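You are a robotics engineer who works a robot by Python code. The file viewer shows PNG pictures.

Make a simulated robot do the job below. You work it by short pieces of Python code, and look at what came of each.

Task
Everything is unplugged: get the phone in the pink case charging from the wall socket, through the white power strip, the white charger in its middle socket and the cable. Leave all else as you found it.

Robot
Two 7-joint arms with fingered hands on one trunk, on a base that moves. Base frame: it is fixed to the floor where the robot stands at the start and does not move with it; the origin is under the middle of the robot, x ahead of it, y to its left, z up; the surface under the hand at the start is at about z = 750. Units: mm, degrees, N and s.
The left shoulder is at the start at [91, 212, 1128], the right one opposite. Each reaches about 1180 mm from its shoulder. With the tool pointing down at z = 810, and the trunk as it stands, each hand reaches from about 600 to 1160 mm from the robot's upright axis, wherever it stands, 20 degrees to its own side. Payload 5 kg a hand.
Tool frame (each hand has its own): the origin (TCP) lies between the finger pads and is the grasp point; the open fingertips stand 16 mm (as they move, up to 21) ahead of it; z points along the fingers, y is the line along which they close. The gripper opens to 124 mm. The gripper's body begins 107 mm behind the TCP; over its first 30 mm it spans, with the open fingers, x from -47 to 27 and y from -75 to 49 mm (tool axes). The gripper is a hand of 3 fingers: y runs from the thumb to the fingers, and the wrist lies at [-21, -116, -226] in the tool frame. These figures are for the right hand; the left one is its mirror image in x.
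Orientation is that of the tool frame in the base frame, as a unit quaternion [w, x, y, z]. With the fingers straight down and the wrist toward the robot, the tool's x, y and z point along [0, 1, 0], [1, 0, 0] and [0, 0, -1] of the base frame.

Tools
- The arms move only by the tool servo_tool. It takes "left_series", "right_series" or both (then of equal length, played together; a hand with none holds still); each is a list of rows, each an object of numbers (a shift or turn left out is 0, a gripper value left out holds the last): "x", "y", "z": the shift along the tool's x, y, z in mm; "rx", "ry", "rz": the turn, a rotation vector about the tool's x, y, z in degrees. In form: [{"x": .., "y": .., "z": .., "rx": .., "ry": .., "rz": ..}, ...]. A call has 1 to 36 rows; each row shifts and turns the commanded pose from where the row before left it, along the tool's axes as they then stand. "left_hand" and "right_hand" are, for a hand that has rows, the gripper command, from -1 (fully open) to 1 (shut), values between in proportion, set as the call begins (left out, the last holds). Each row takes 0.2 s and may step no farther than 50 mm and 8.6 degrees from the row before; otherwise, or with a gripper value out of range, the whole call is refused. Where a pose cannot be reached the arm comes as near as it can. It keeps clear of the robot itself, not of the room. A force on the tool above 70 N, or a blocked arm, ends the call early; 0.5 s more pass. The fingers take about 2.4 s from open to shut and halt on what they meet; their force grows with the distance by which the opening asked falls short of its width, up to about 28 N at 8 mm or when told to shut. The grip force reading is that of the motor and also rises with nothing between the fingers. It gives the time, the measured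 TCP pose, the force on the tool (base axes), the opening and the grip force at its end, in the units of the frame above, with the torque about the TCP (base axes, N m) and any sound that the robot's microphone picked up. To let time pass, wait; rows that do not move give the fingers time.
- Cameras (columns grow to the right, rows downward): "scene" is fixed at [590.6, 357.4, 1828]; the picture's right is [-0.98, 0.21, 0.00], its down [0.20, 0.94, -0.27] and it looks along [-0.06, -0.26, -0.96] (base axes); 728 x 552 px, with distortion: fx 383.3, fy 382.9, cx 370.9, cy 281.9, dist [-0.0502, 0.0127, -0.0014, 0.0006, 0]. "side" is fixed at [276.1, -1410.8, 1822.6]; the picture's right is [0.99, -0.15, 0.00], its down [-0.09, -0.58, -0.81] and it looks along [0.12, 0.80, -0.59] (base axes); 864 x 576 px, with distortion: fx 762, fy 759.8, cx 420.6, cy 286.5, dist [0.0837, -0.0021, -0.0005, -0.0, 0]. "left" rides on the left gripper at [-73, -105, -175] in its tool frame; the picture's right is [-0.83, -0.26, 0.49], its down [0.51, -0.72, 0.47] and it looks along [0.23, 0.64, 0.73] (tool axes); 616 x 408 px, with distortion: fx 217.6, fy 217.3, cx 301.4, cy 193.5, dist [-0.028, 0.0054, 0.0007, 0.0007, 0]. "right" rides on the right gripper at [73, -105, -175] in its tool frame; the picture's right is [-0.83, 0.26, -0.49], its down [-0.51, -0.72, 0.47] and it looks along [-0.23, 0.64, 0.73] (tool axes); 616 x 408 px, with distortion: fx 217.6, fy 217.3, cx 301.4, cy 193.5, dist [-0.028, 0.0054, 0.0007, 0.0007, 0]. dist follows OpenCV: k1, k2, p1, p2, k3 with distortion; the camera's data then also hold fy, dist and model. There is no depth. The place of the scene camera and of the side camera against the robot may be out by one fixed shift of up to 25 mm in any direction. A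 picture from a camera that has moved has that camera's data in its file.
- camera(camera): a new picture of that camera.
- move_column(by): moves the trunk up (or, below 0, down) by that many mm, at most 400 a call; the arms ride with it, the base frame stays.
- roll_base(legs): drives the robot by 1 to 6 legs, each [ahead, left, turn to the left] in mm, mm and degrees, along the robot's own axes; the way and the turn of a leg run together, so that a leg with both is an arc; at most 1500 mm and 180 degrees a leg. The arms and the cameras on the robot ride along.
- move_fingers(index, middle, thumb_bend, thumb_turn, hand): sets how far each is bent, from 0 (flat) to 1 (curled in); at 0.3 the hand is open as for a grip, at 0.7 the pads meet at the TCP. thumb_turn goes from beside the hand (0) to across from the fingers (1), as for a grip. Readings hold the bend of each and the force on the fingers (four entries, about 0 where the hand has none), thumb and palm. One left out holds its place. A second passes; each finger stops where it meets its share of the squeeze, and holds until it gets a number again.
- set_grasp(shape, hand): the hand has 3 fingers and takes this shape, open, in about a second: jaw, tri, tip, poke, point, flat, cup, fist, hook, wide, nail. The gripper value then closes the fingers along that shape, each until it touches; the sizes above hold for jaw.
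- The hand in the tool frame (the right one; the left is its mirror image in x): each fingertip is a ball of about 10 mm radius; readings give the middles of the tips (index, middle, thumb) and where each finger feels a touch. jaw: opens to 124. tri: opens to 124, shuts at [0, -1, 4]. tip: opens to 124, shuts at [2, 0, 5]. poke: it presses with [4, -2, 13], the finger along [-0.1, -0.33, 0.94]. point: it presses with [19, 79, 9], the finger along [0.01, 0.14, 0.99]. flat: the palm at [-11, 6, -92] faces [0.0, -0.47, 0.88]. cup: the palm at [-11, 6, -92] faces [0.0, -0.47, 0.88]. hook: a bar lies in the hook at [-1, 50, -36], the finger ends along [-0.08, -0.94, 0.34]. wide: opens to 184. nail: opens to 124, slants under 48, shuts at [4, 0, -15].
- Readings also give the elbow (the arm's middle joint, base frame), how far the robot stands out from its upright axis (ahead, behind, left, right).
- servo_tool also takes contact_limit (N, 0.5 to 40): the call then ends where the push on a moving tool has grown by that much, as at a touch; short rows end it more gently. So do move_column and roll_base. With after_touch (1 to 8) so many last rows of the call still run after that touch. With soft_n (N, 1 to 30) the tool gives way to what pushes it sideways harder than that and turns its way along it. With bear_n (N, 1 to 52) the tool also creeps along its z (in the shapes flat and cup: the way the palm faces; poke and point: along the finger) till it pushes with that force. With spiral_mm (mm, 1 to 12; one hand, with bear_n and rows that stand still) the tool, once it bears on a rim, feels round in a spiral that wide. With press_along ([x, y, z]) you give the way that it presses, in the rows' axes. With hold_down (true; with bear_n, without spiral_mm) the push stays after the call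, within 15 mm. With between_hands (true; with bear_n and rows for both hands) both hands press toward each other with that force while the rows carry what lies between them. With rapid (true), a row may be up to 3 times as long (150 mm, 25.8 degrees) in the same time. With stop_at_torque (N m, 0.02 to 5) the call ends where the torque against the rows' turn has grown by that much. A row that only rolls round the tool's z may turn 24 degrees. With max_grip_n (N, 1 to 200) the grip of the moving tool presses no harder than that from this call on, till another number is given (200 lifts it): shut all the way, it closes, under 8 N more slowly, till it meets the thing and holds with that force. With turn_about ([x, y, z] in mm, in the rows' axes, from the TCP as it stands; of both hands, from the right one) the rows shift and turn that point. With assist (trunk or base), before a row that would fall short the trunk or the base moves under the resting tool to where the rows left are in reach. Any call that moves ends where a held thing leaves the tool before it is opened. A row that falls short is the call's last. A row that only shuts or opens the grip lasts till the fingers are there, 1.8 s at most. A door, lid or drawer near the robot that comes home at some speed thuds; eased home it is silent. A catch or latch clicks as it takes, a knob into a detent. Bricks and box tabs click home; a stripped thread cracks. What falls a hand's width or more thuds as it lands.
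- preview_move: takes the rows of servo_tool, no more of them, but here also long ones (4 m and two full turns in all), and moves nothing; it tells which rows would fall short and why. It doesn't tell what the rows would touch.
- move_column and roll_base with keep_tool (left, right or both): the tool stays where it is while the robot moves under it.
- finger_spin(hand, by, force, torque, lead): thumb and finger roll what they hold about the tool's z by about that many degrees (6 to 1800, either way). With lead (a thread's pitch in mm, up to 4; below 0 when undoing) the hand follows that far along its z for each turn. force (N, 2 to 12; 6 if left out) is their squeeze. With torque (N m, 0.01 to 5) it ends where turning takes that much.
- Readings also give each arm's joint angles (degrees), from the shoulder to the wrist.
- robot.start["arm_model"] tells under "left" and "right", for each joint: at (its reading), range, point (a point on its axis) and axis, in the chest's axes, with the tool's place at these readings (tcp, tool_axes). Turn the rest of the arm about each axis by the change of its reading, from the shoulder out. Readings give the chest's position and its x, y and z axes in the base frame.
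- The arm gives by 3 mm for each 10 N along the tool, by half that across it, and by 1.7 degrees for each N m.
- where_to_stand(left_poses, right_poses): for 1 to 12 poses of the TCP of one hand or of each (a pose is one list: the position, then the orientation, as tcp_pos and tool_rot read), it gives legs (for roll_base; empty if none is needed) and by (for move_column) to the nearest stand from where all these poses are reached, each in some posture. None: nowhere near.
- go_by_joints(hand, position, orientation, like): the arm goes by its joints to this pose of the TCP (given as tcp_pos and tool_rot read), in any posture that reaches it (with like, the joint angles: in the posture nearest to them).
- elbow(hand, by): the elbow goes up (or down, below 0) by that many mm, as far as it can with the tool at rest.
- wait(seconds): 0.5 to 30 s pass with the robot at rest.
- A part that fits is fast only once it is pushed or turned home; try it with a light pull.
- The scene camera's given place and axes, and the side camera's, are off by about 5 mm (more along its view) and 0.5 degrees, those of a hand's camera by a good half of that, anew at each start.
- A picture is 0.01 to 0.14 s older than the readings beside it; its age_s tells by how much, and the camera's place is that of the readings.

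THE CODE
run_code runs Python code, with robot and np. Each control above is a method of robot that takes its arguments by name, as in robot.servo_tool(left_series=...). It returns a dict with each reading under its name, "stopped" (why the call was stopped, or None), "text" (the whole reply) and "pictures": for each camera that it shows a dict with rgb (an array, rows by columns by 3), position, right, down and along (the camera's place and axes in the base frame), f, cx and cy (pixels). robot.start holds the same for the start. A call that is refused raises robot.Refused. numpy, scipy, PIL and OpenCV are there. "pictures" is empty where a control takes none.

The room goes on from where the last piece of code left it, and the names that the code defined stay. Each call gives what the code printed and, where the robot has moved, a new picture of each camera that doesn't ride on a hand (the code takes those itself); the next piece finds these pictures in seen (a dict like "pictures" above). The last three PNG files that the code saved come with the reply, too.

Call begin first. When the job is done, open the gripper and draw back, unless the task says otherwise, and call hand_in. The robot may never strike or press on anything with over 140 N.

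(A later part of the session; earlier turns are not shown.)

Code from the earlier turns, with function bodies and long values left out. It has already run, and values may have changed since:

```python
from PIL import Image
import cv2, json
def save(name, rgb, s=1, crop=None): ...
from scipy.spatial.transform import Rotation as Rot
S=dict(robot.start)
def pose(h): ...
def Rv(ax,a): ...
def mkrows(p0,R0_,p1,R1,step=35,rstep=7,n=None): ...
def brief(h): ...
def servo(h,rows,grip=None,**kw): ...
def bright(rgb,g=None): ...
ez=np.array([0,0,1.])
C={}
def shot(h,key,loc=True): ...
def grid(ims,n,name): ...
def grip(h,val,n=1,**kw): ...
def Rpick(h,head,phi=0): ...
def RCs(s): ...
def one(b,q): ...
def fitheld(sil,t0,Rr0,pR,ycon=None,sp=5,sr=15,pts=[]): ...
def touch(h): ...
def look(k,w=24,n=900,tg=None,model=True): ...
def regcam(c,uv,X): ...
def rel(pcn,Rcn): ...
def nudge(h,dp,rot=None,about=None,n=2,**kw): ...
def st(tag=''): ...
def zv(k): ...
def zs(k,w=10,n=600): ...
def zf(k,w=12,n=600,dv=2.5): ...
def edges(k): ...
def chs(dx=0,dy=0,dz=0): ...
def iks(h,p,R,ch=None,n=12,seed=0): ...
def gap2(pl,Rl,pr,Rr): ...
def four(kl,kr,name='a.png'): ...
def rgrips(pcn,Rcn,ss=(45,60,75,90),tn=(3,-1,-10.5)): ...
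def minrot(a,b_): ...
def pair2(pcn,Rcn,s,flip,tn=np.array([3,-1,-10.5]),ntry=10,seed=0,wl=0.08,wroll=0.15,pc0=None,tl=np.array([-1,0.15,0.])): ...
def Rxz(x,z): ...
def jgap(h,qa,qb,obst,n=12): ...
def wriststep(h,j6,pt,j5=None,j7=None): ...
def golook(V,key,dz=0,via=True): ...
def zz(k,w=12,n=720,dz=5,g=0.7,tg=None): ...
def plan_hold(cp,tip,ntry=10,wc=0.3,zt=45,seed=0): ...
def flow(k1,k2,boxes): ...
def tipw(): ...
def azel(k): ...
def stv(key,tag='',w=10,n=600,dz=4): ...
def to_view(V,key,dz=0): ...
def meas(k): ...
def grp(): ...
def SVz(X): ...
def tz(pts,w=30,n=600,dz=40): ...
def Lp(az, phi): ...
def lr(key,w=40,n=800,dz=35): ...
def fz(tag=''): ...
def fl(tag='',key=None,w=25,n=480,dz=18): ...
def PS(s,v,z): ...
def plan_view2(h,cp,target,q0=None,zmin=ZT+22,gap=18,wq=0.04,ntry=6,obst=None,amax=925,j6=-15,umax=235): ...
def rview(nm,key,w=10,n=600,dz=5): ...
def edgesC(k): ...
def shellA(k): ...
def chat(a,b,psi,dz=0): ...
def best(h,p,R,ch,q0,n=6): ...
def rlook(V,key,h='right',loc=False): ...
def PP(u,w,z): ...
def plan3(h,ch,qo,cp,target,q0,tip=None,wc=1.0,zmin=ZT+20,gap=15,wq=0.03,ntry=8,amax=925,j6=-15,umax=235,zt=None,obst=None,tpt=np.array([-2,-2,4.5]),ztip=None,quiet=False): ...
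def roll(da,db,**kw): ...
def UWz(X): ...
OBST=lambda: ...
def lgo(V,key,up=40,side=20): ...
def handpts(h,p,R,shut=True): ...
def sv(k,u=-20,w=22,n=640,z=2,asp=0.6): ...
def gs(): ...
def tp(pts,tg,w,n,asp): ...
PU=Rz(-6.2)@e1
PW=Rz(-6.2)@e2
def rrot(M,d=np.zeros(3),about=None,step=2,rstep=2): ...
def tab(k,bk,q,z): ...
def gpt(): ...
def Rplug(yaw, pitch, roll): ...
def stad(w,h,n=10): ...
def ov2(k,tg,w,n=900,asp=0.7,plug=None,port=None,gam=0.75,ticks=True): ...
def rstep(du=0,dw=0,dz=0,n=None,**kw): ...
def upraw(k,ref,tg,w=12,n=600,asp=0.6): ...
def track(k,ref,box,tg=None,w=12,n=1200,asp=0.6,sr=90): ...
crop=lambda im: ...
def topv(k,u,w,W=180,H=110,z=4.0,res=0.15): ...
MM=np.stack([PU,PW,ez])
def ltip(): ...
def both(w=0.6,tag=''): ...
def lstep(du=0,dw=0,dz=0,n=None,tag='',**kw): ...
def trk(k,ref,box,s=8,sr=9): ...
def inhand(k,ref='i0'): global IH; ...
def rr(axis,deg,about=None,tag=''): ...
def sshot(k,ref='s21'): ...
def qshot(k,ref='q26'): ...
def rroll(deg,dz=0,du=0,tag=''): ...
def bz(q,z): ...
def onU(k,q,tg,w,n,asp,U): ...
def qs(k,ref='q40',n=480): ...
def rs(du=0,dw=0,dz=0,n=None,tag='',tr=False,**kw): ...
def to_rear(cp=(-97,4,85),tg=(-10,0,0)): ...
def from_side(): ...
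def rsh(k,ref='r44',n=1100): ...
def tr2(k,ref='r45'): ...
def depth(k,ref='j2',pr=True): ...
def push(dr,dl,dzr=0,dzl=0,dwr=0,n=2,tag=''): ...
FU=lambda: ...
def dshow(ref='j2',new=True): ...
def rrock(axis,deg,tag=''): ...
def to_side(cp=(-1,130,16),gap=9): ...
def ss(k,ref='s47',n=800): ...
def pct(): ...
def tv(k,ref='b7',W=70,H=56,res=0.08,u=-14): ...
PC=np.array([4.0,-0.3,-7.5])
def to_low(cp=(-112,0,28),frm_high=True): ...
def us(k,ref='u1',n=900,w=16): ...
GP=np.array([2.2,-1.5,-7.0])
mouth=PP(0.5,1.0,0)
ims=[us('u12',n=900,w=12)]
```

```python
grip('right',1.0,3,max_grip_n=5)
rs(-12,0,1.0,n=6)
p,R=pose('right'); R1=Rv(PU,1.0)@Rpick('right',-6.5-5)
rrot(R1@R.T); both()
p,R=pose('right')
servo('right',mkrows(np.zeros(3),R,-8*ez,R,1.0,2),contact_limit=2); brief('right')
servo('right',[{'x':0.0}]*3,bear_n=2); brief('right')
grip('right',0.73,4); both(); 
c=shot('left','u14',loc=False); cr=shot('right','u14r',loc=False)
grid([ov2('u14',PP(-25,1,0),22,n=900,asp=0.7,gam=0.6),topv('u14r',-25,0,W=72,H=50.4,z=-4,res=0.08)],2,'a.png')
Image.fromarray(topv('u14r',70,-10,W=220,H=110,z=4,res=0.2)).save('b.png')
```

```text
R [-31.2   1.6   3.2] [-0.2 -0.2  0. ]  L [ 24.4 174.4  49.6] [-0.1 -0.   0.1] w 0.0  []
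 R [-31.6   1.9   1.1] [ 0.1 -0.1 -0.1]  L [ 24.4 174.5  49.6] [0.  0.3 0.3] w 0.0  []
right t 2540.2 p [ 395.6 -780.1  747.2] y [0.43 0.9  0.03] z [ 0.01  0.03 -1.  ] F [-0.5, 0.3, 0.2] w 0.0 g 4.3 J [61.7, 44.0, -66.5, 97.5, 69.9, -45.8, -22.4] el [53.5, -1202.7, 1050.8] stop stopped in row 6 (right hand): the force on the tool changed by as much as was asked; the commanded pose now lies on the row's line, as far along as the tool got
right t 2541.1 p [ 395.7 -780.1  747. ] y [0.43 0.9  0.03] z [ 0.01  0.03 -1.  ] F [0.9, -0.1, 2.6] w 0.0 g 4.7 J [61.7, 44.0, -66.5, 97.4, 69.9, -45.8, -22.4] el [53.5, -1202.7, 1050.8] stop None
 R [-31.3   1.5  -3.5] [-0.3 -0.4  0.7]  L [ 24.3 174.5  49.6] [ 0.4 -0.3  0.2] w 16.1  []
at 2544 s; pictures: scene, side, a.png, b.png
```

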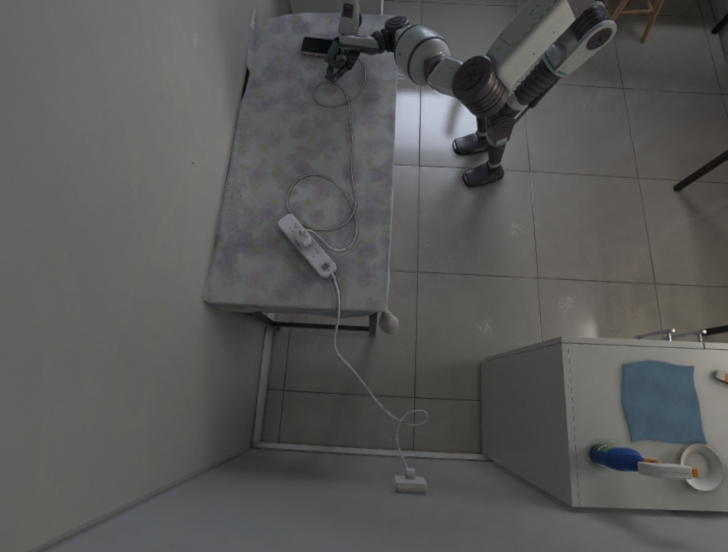

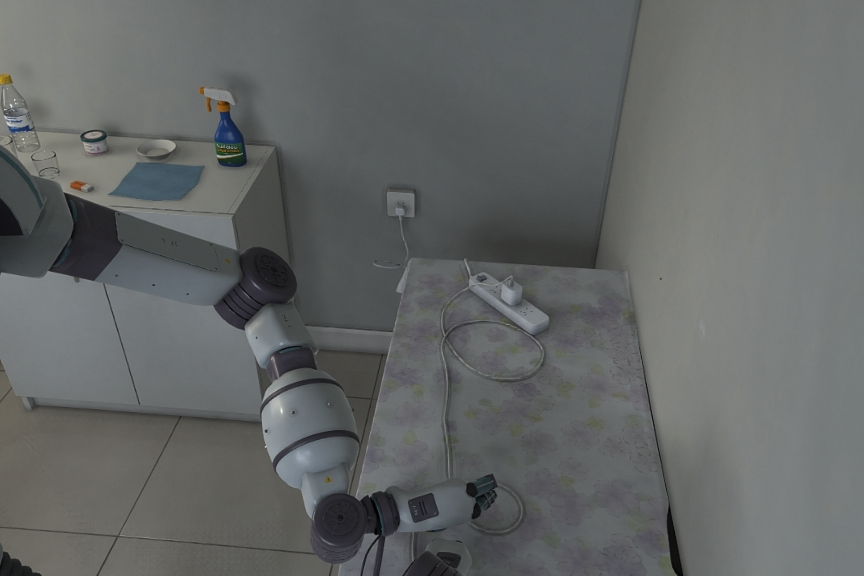

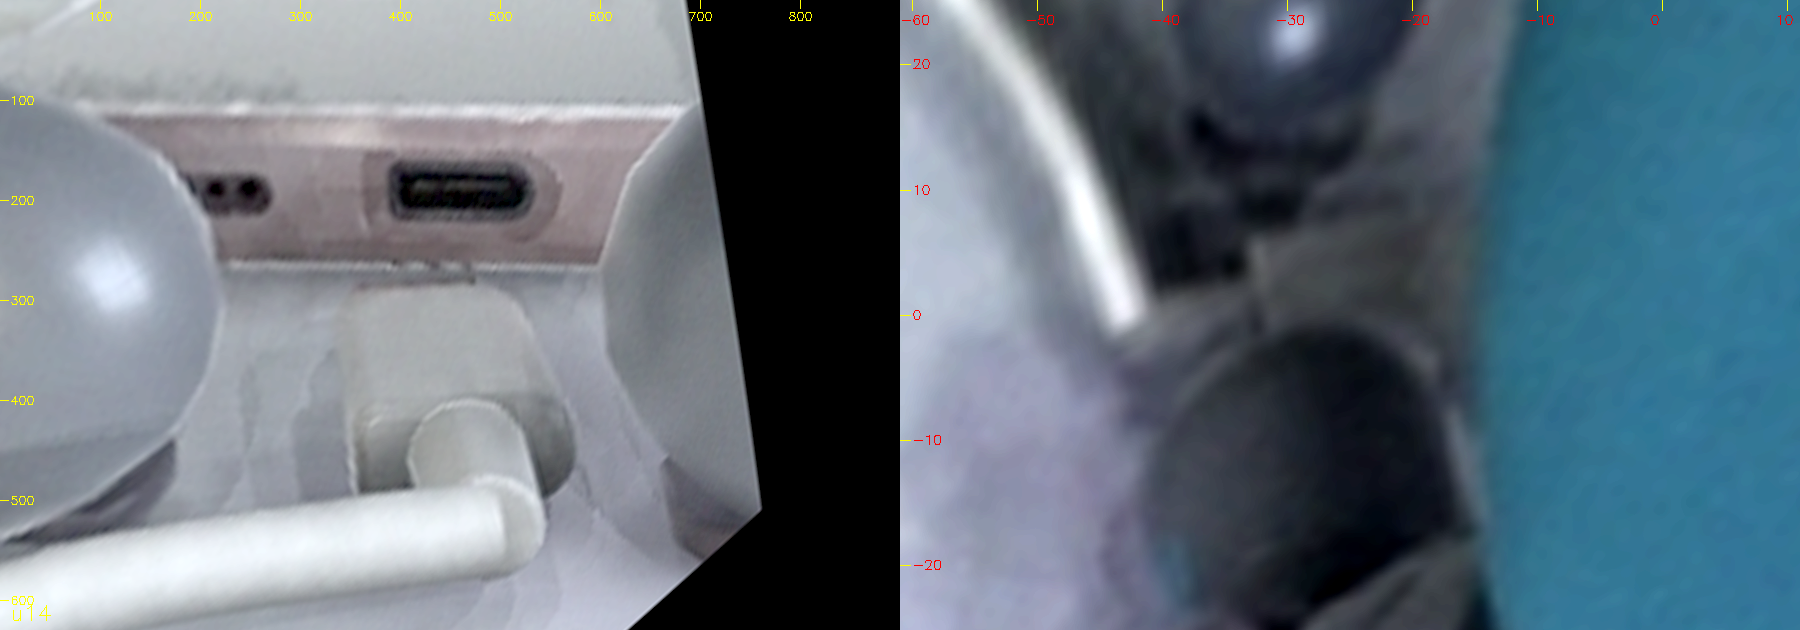

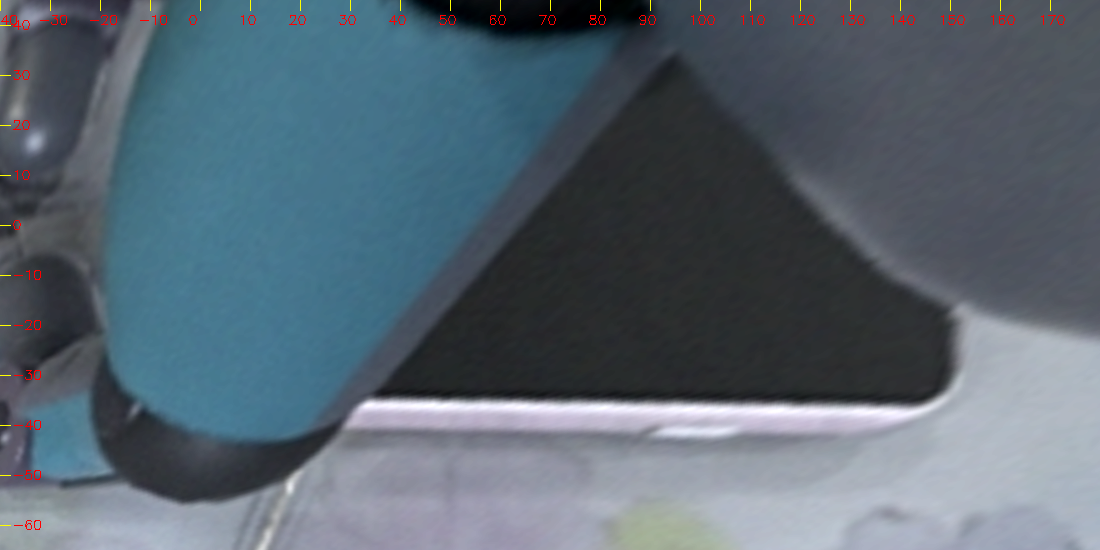

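```python
import inspect,time
both()
im=us('v0'); save(im,'a.png') if False else None
c=shot('right','r0',loc=False)
from PIL import Image
Image.fromarray(im).save('a.png')
Image.fromarray(cv2.resize(bright(c['rgb']),None,fx=2,fy=2,interpolation=cv2.INTER_CUBIC)).save('b.png')
Image.fromarray(cv2.resize(C['v0']['rgb'],None,fx=2,fy=2,interpolation=cv2.INTER_CUBIC)).save('c.png')
```

```text
R [-31.3   1.5  -3.7] [ 0.  -0.3  0.8]  L [ 24.4 174.5  49.7] [-0.2  0.3  0.4] w 18.0  []
at 2549 s; pictures: scene, side, a.png, b.png, c.png
```

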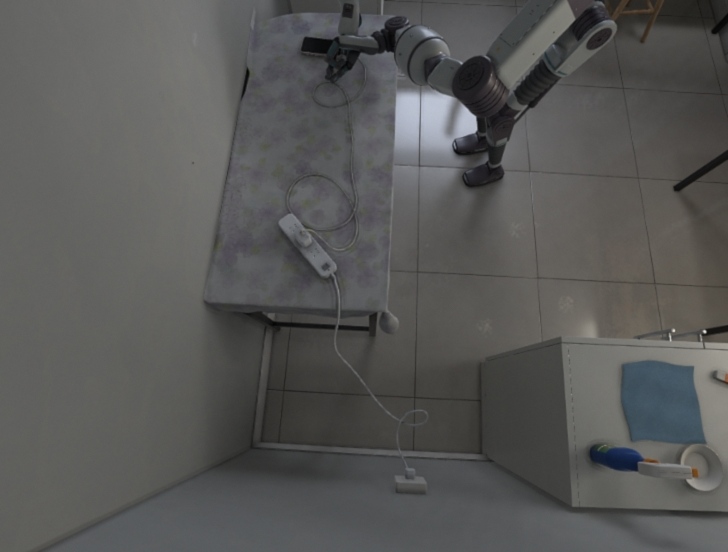

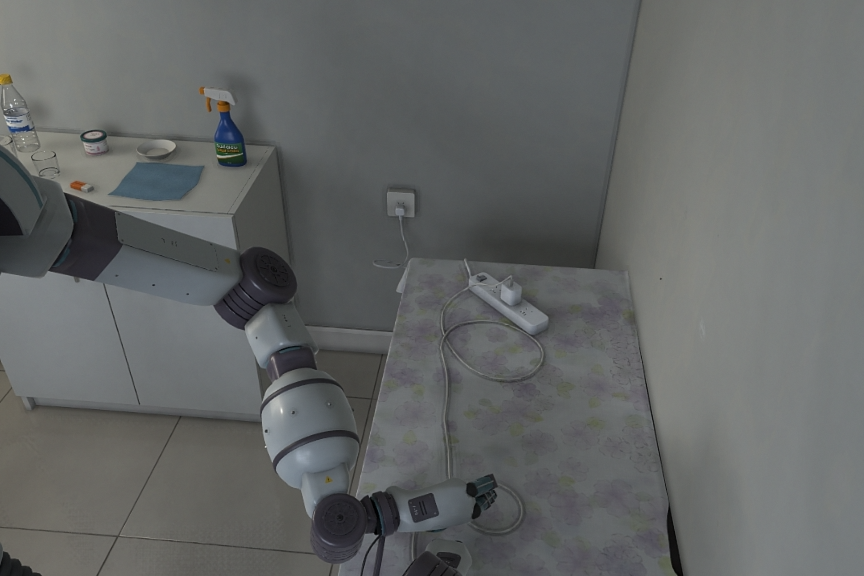

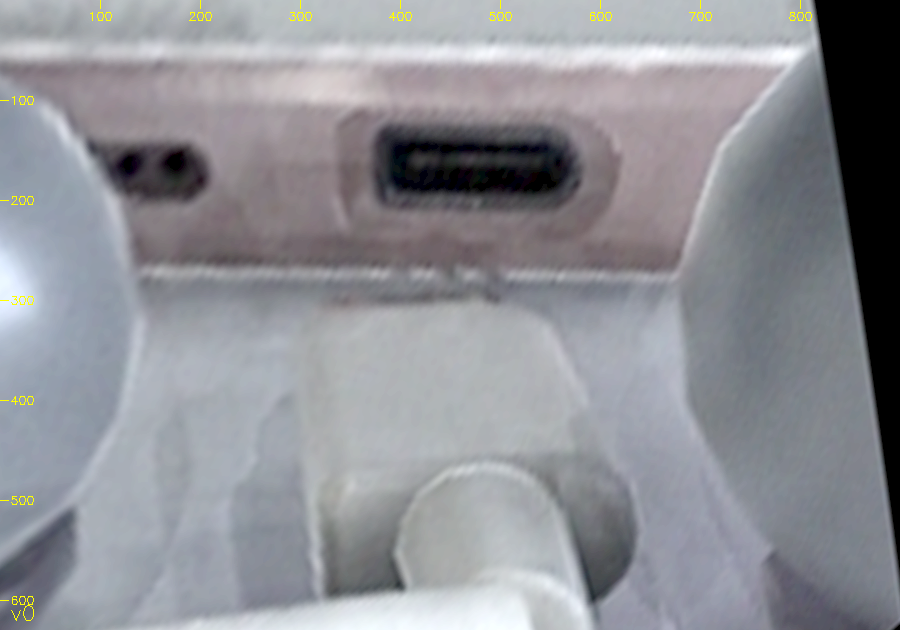

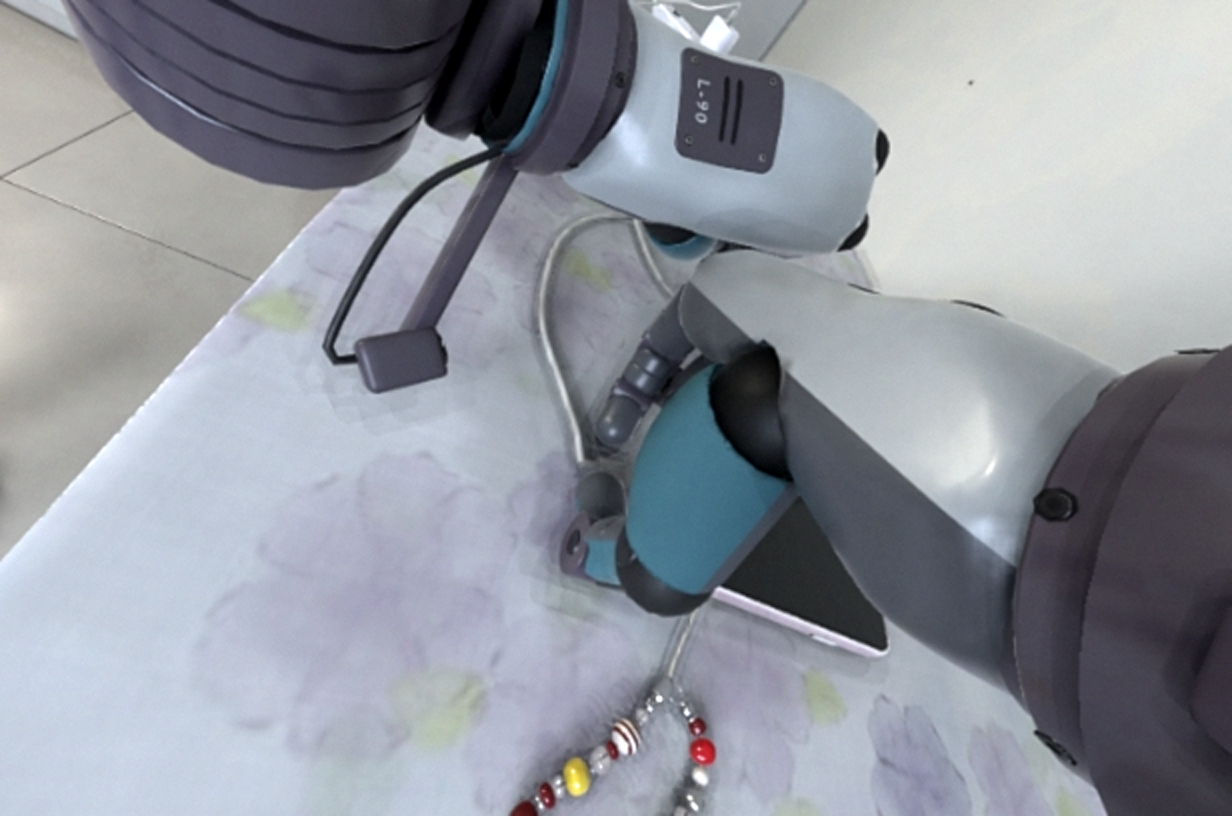

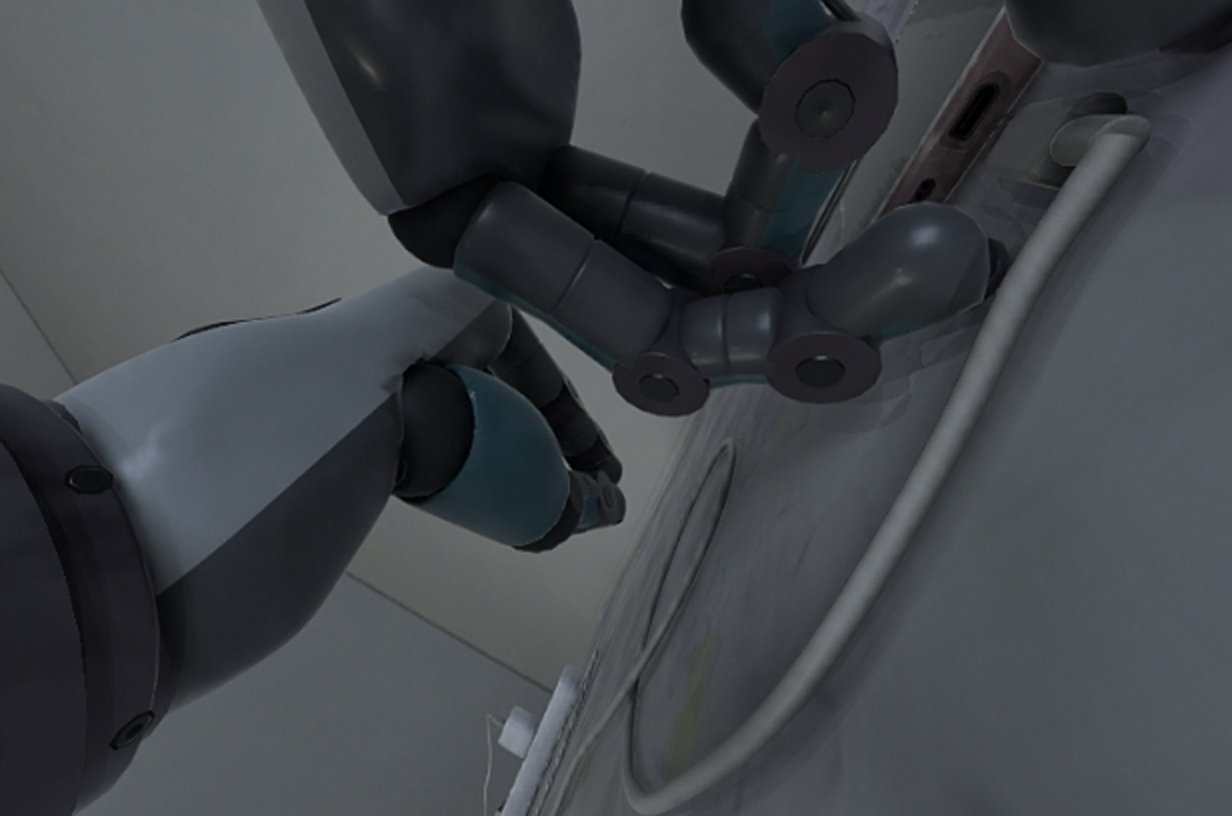

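```python
p,R=pose('right'); print(np.degrees(Rot.from_matrix(R@Rpick('right',-11.5).T).as_rotvec())@MM.T)
rs(0,0,1.5,n=2)
rrot(Rv(ez,6.5),d=3.0*PU-0.4*PW,about=pct(),step=1.5,rstep=1.5); both()
p,R=pose('right'); print(np.degrees(Rot.from_matrix(R@Rpick('right',-11.5).T).as_rotvec())@MM.T)
Image.fromarray(us('v1')).save('a.png')
```

```text
[ 1.48  0.19 -0.04]
 R [-32.    2.9  -2. ] [ 0.1 -0.4 -0. ]  L [ 24.4 174.5  49.6] [-0.2  0.2 -0. ] w 17.2  []
 R [-28.5   2.   -2.8] [-0.3  0.1  0.1]  L [ 24.4 174.4  49.6] [ 0.2  0.4 -0.1] w 17.2  []
[1.12 0.26 6.39]
at 2554 s; pictures: scene, side, a.png
```

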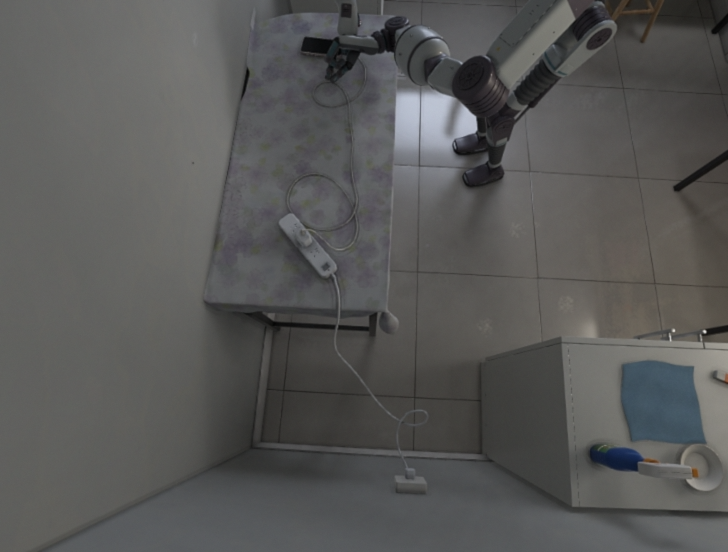

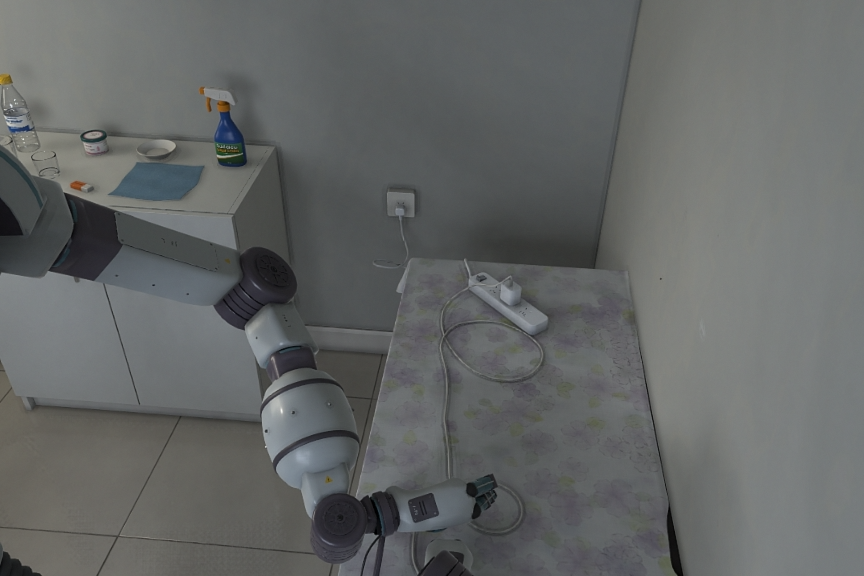

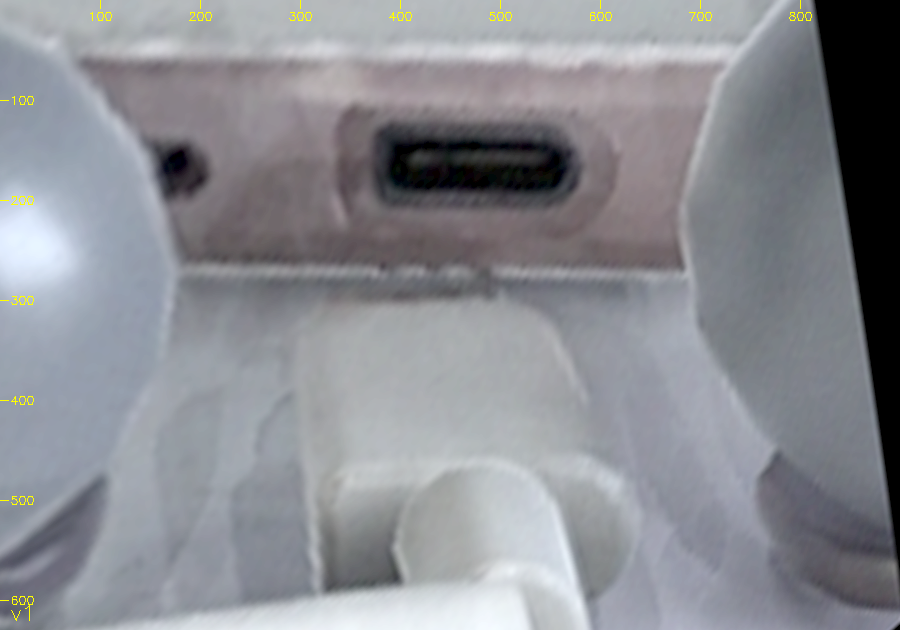

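```python
rs(0,-1.2,-0.6,n=2)
for i in range(4):
    if S['right_mean force'][2]>1.5: break
    rs(0,0,-0.5,n=1)
p,R=pose('right'); print(np.degrees(Rot.from_matrix(R@Rpick('right',-11.5).T).as_rotvec())@MM.T); gs()
Image.fromarray(us('v2',w=20)).save('a.png')
```

```text
R [-28.3  -0.3  -2.2] [0.  0.2 0.1]  L [ 24.4 174.4  49.6] [ 0.  0. -0.] w 17.2  []
 R [-28.5   1.8  -3.1] [-0.4 -0.1  0.1]  L [ 24.4 174.5  49.6] [ 0.  -0.5  0.2] w 17.2  []
 R [-28.5   1.8  -3.1] [-0.1  0.   0.2]  L [ 24.4 174.5  49.6] [-0.   0.3  0. ] w 17.2  []
 R [-28.4   2.   -2.9] [0.4 0.5 2.2]  L [ 24.2 174.4  49.5] [-0.2  0.   0.1] w 16.4  []
[1.14 0.15 6.27]
  grip 0.1 0.1 0.2 [5.3, 17.8, -14.0] [3.1, -20.0, -17.0] []
at 2561 s; pictures: scene, side, a.png
```

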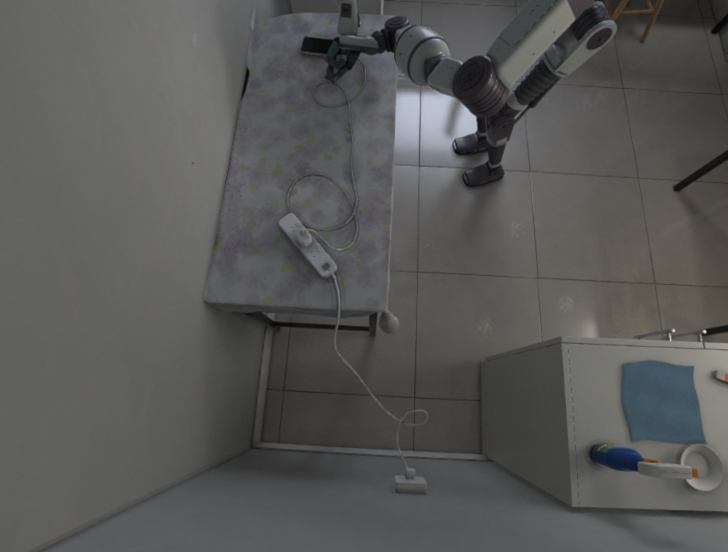

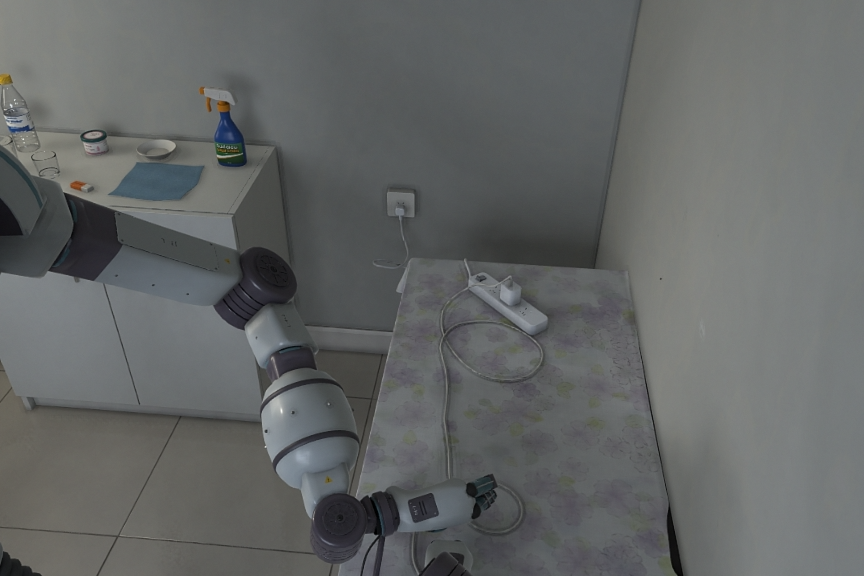

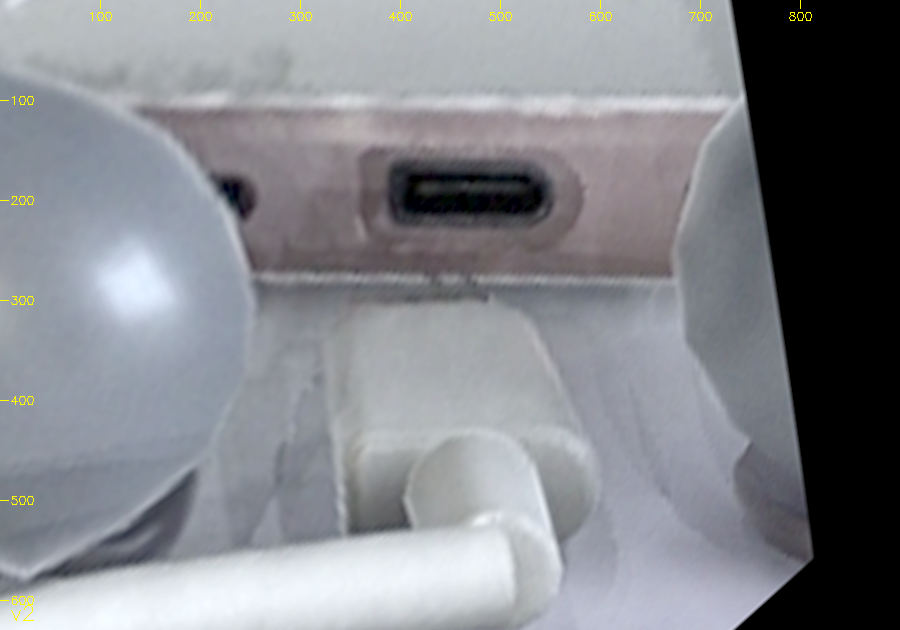

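```python
grip('right',1,n=6,max_grip_n=5); both(1.0); gs()
a=us('v3',w=16)
Image.fromarray(a).save('a.png')
```

```text
R [-28.8   1.3  -2.5] [0.5 1.7 3.8]  L [ 24.3 174.5  49.7] [ 0.  -0.  -0.2] w 2.6  []
  grip 4.5 5.4 5.3 [6.5, 11.0, -14.0] [3.2, -13.5, -15.2] ['right_touch: [[1.6, 4.3, -6.7], -, [1.4, -5.9, -6.9]]']
at 2567 s; pictures: scene, side, a.png
```

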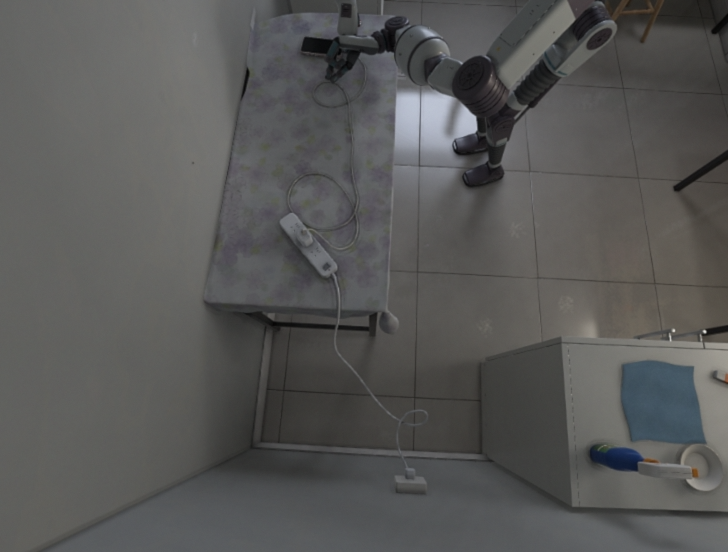

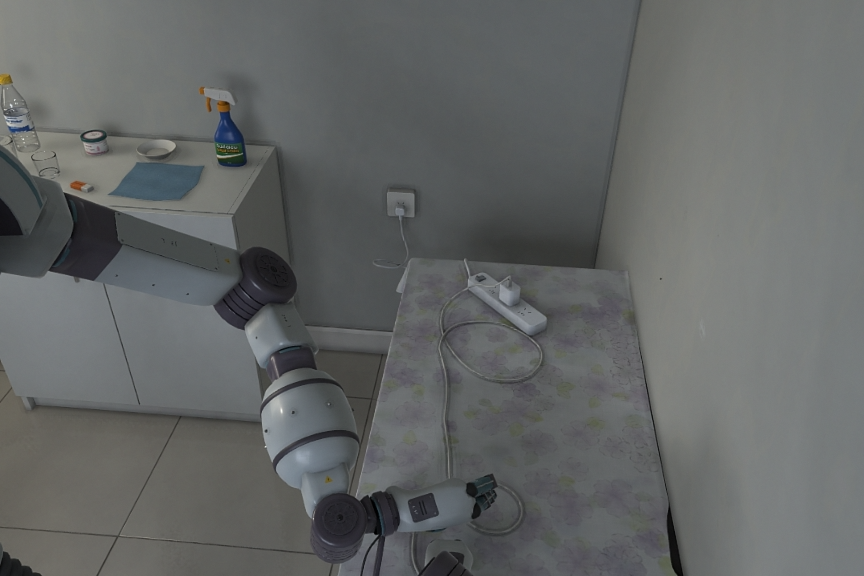

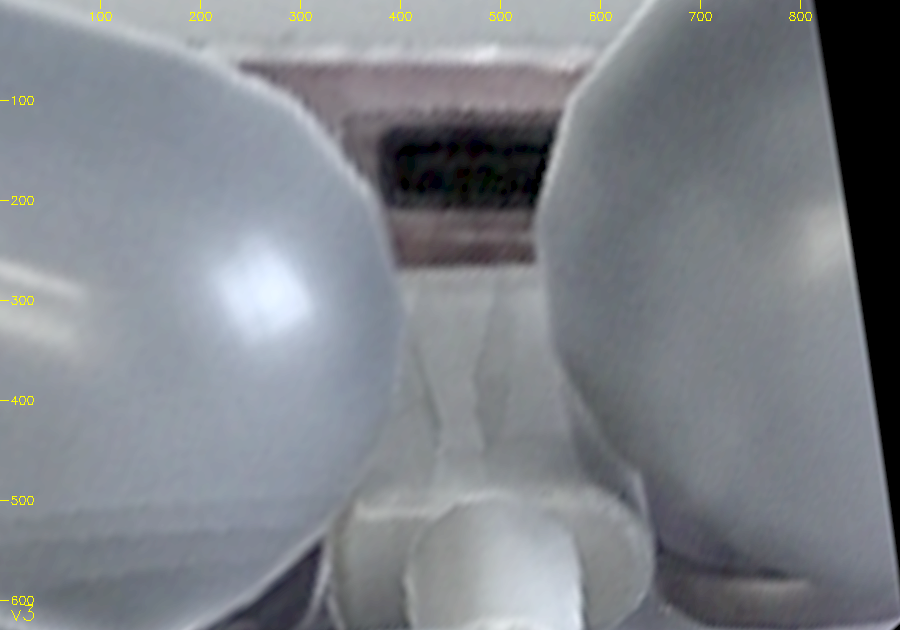

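```python
print(PC,GP)
a=ov2('v3',PP(-30,1,-3),16,n=900,asp=0.8,gam=0.6); b=ov2('v2',PP(-30,1,-3),16,n=900,asp=0.8,gam=0.6)
Image.fromarray(np.hstack([b,a])).save('a.png')
```

```text
[ 4.  -0.3 -7.5] [ 2.2 -1.5 -7. ]
at 2567 s; pictures: a.png
```

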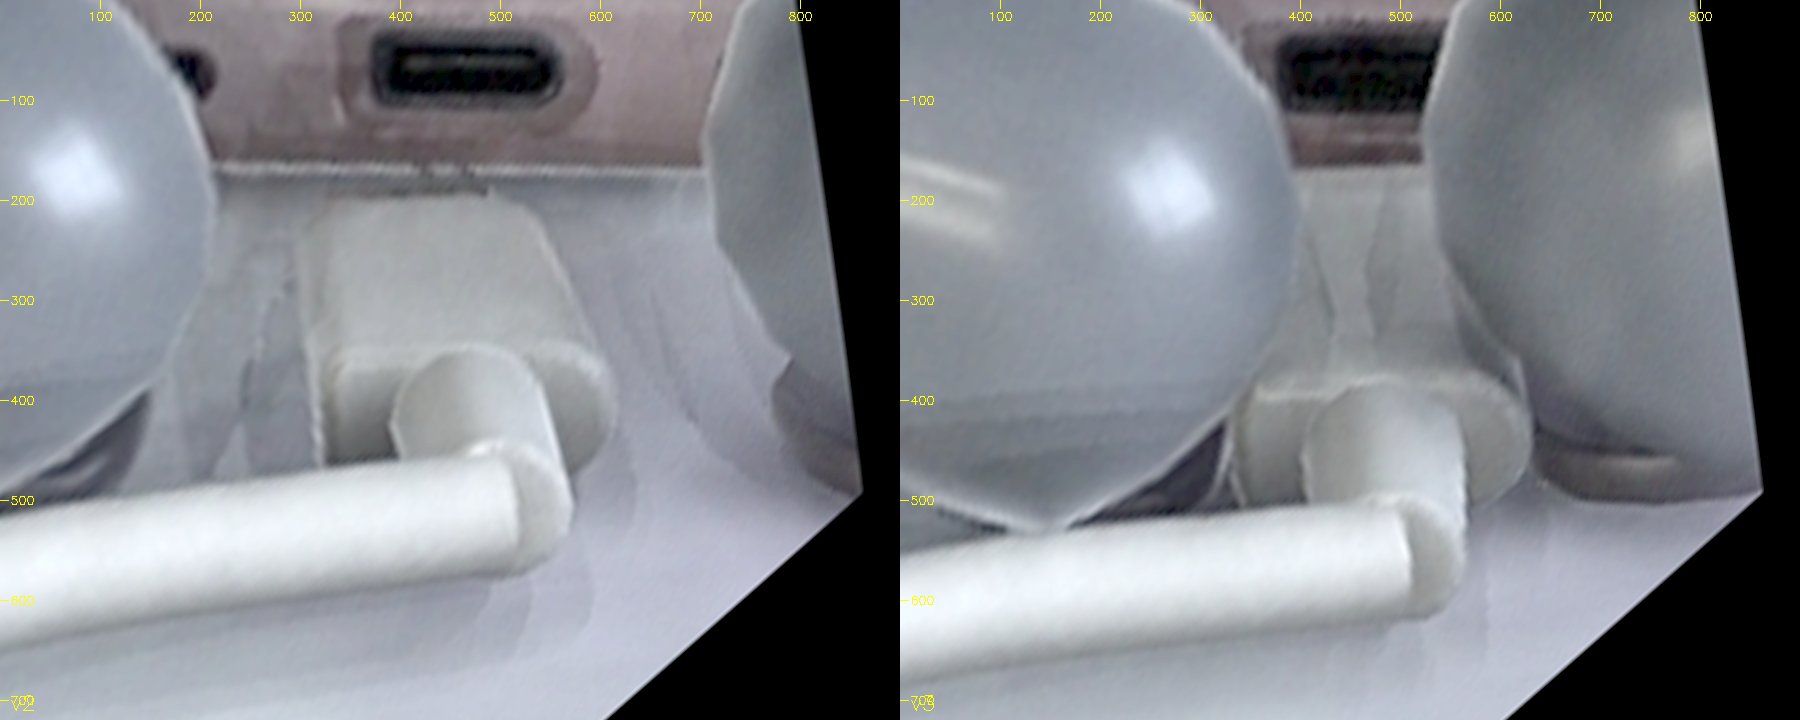

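```python
rs(0,0,1.5,n=2); rs(0,0,2.0,n=2); gs()
us('v4')
a=ov2('v4',PP(-26,1,0),16,n=900,asp=0.8,gam=0.6)
grip('right',1,n=3,max_grip_n=10); both(1.0); gs()
us('v5')
b=ov2('v5',PP(-26,1,0),16,n=900,asp=0.8,gam=0.6)
Image.fromarray(np.hstack([a,b])).save('a.png')
```

```text
R [-30.1  -0.7  -2.5] [1.3 1.5 2.6]  L [ 24.4 174.6  49.8] [ 0.5 -0.2 -0.2] w 2.0  []
 R [-29.4   0.3   0.1] [ 0.  -0.1 -0.2]  L [ 24.5 174.5  49.8] [-0.3 -0.1  0.2] w 1.8  []
  grip 4.8 5.4 4.7 [6.1, 10.7, -12.6] [3.2, -13.5, -15.2] ['right_touch: [[2.1, 4.9, -6.2], -, [3.0, -5.9, -7.2]]']
 R [-29.6   0.4   0. ] [-0.  -0.1 -0.4]  L [ 24.4 174.5  49.6] [-0.1 -0.3  0.1] w 1.2  []
  grip 9.5 11.2 10.2 [6.0, 11.3, -13.5] [2.4, -12.7, -15.1] ['right_touch: [[0.7, 3.8, -6.3], -, [1.8, -6.1, -7.0]]']
at 2576 s; pictures: scene, side, a.png
```

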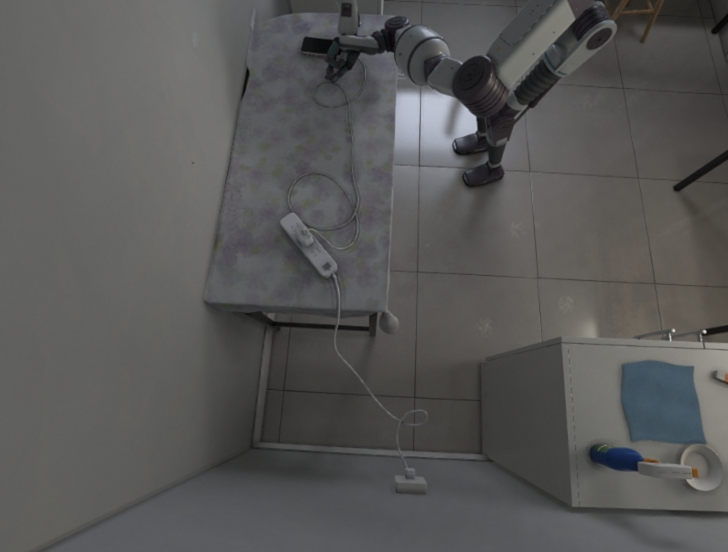

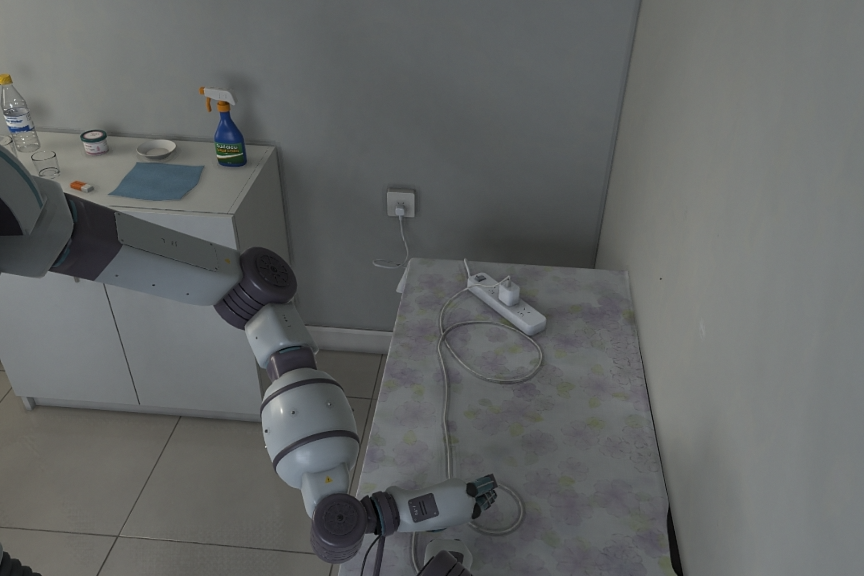

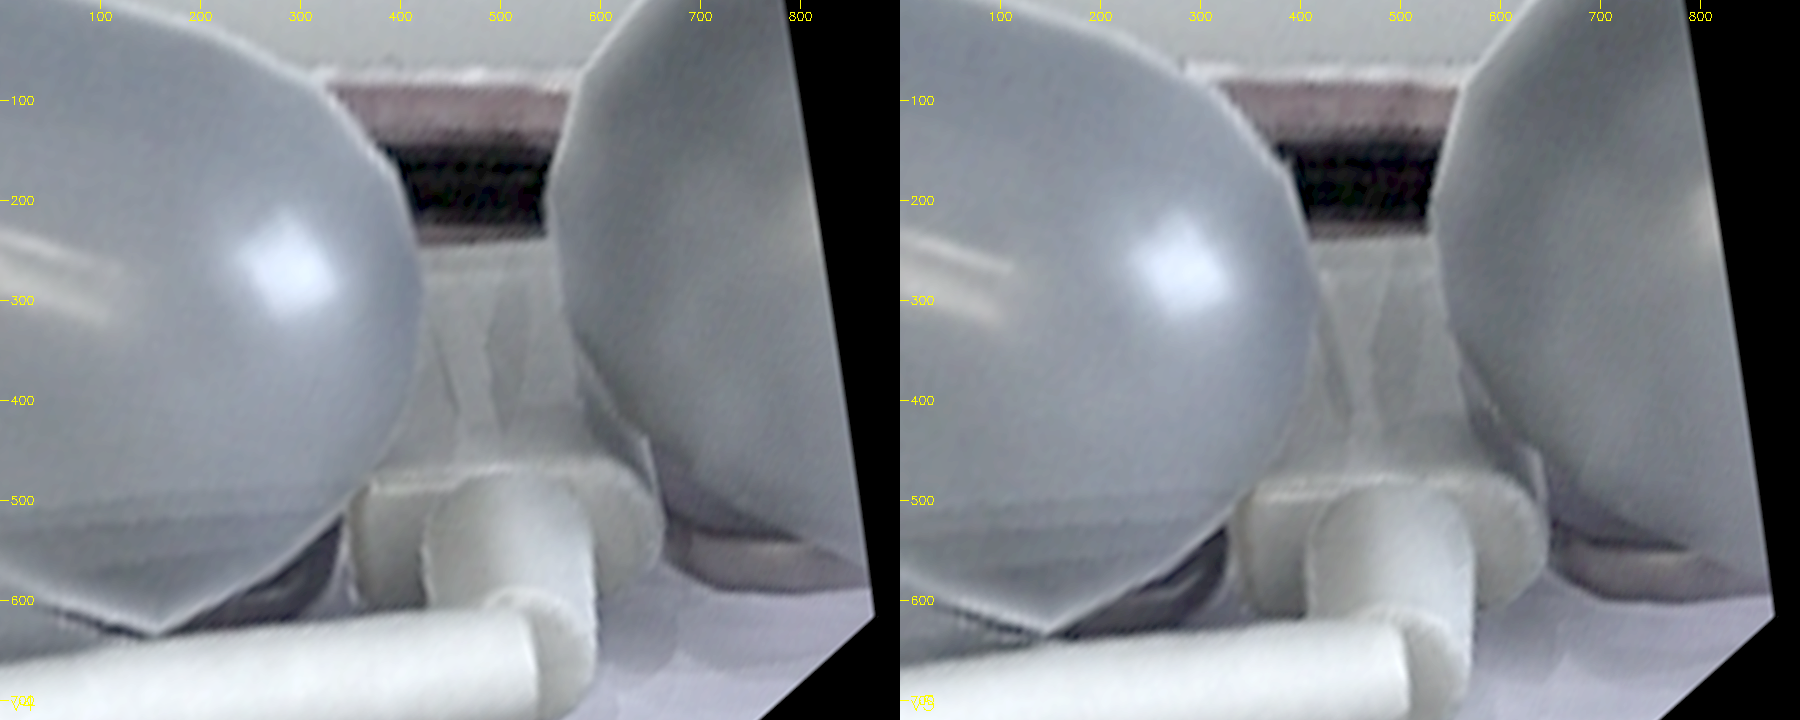

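```python
def att():
    p,R=pose('right'); v=np.degrees(Rot.from_matrix(R@Rpick('right',-11.5).T).as_rotvec())@MM.T; print('   hand roll %.1f pitch(down) %.1f yaw %.1f'%tuple(v)); return v
rrot(Rv(PW,-10),d=-2*PU,step=1.5,rstep=2); both(); att()
for i in range(8):
    if S['right_mean force'][2]>1.5: break
    rs(0,0,-0.7,n=1)
gs(); att()
us('v6')
a=ov2('v6',PP(-26,1,0),16,n=900,asp=0.9,gam=0.6)
Image.fromarray(a).save('a.png')
```

```text
R [-31.5   1.8  -0.2] [1.3 0.1 2.4]  L [ 24.2 174.4  49.5] [ 0.  -0.3  0.2] w 0.8  []
   hand roll 0.6 pitch(down) -9.6 yaw 6.4
  grip 10.6 12.9 10.3 [6.0, 11.3, -13.5] [2.4, -12.7, -15.1] ['right_touch: [[1.6, 2.7, -5.4], -, [1.1, -6.2, -7.2]]']
   hand roll 0.6 pitch(down) -9.6 yaw 6.4
at 2580 s; pictures: scene, side, a.png
```

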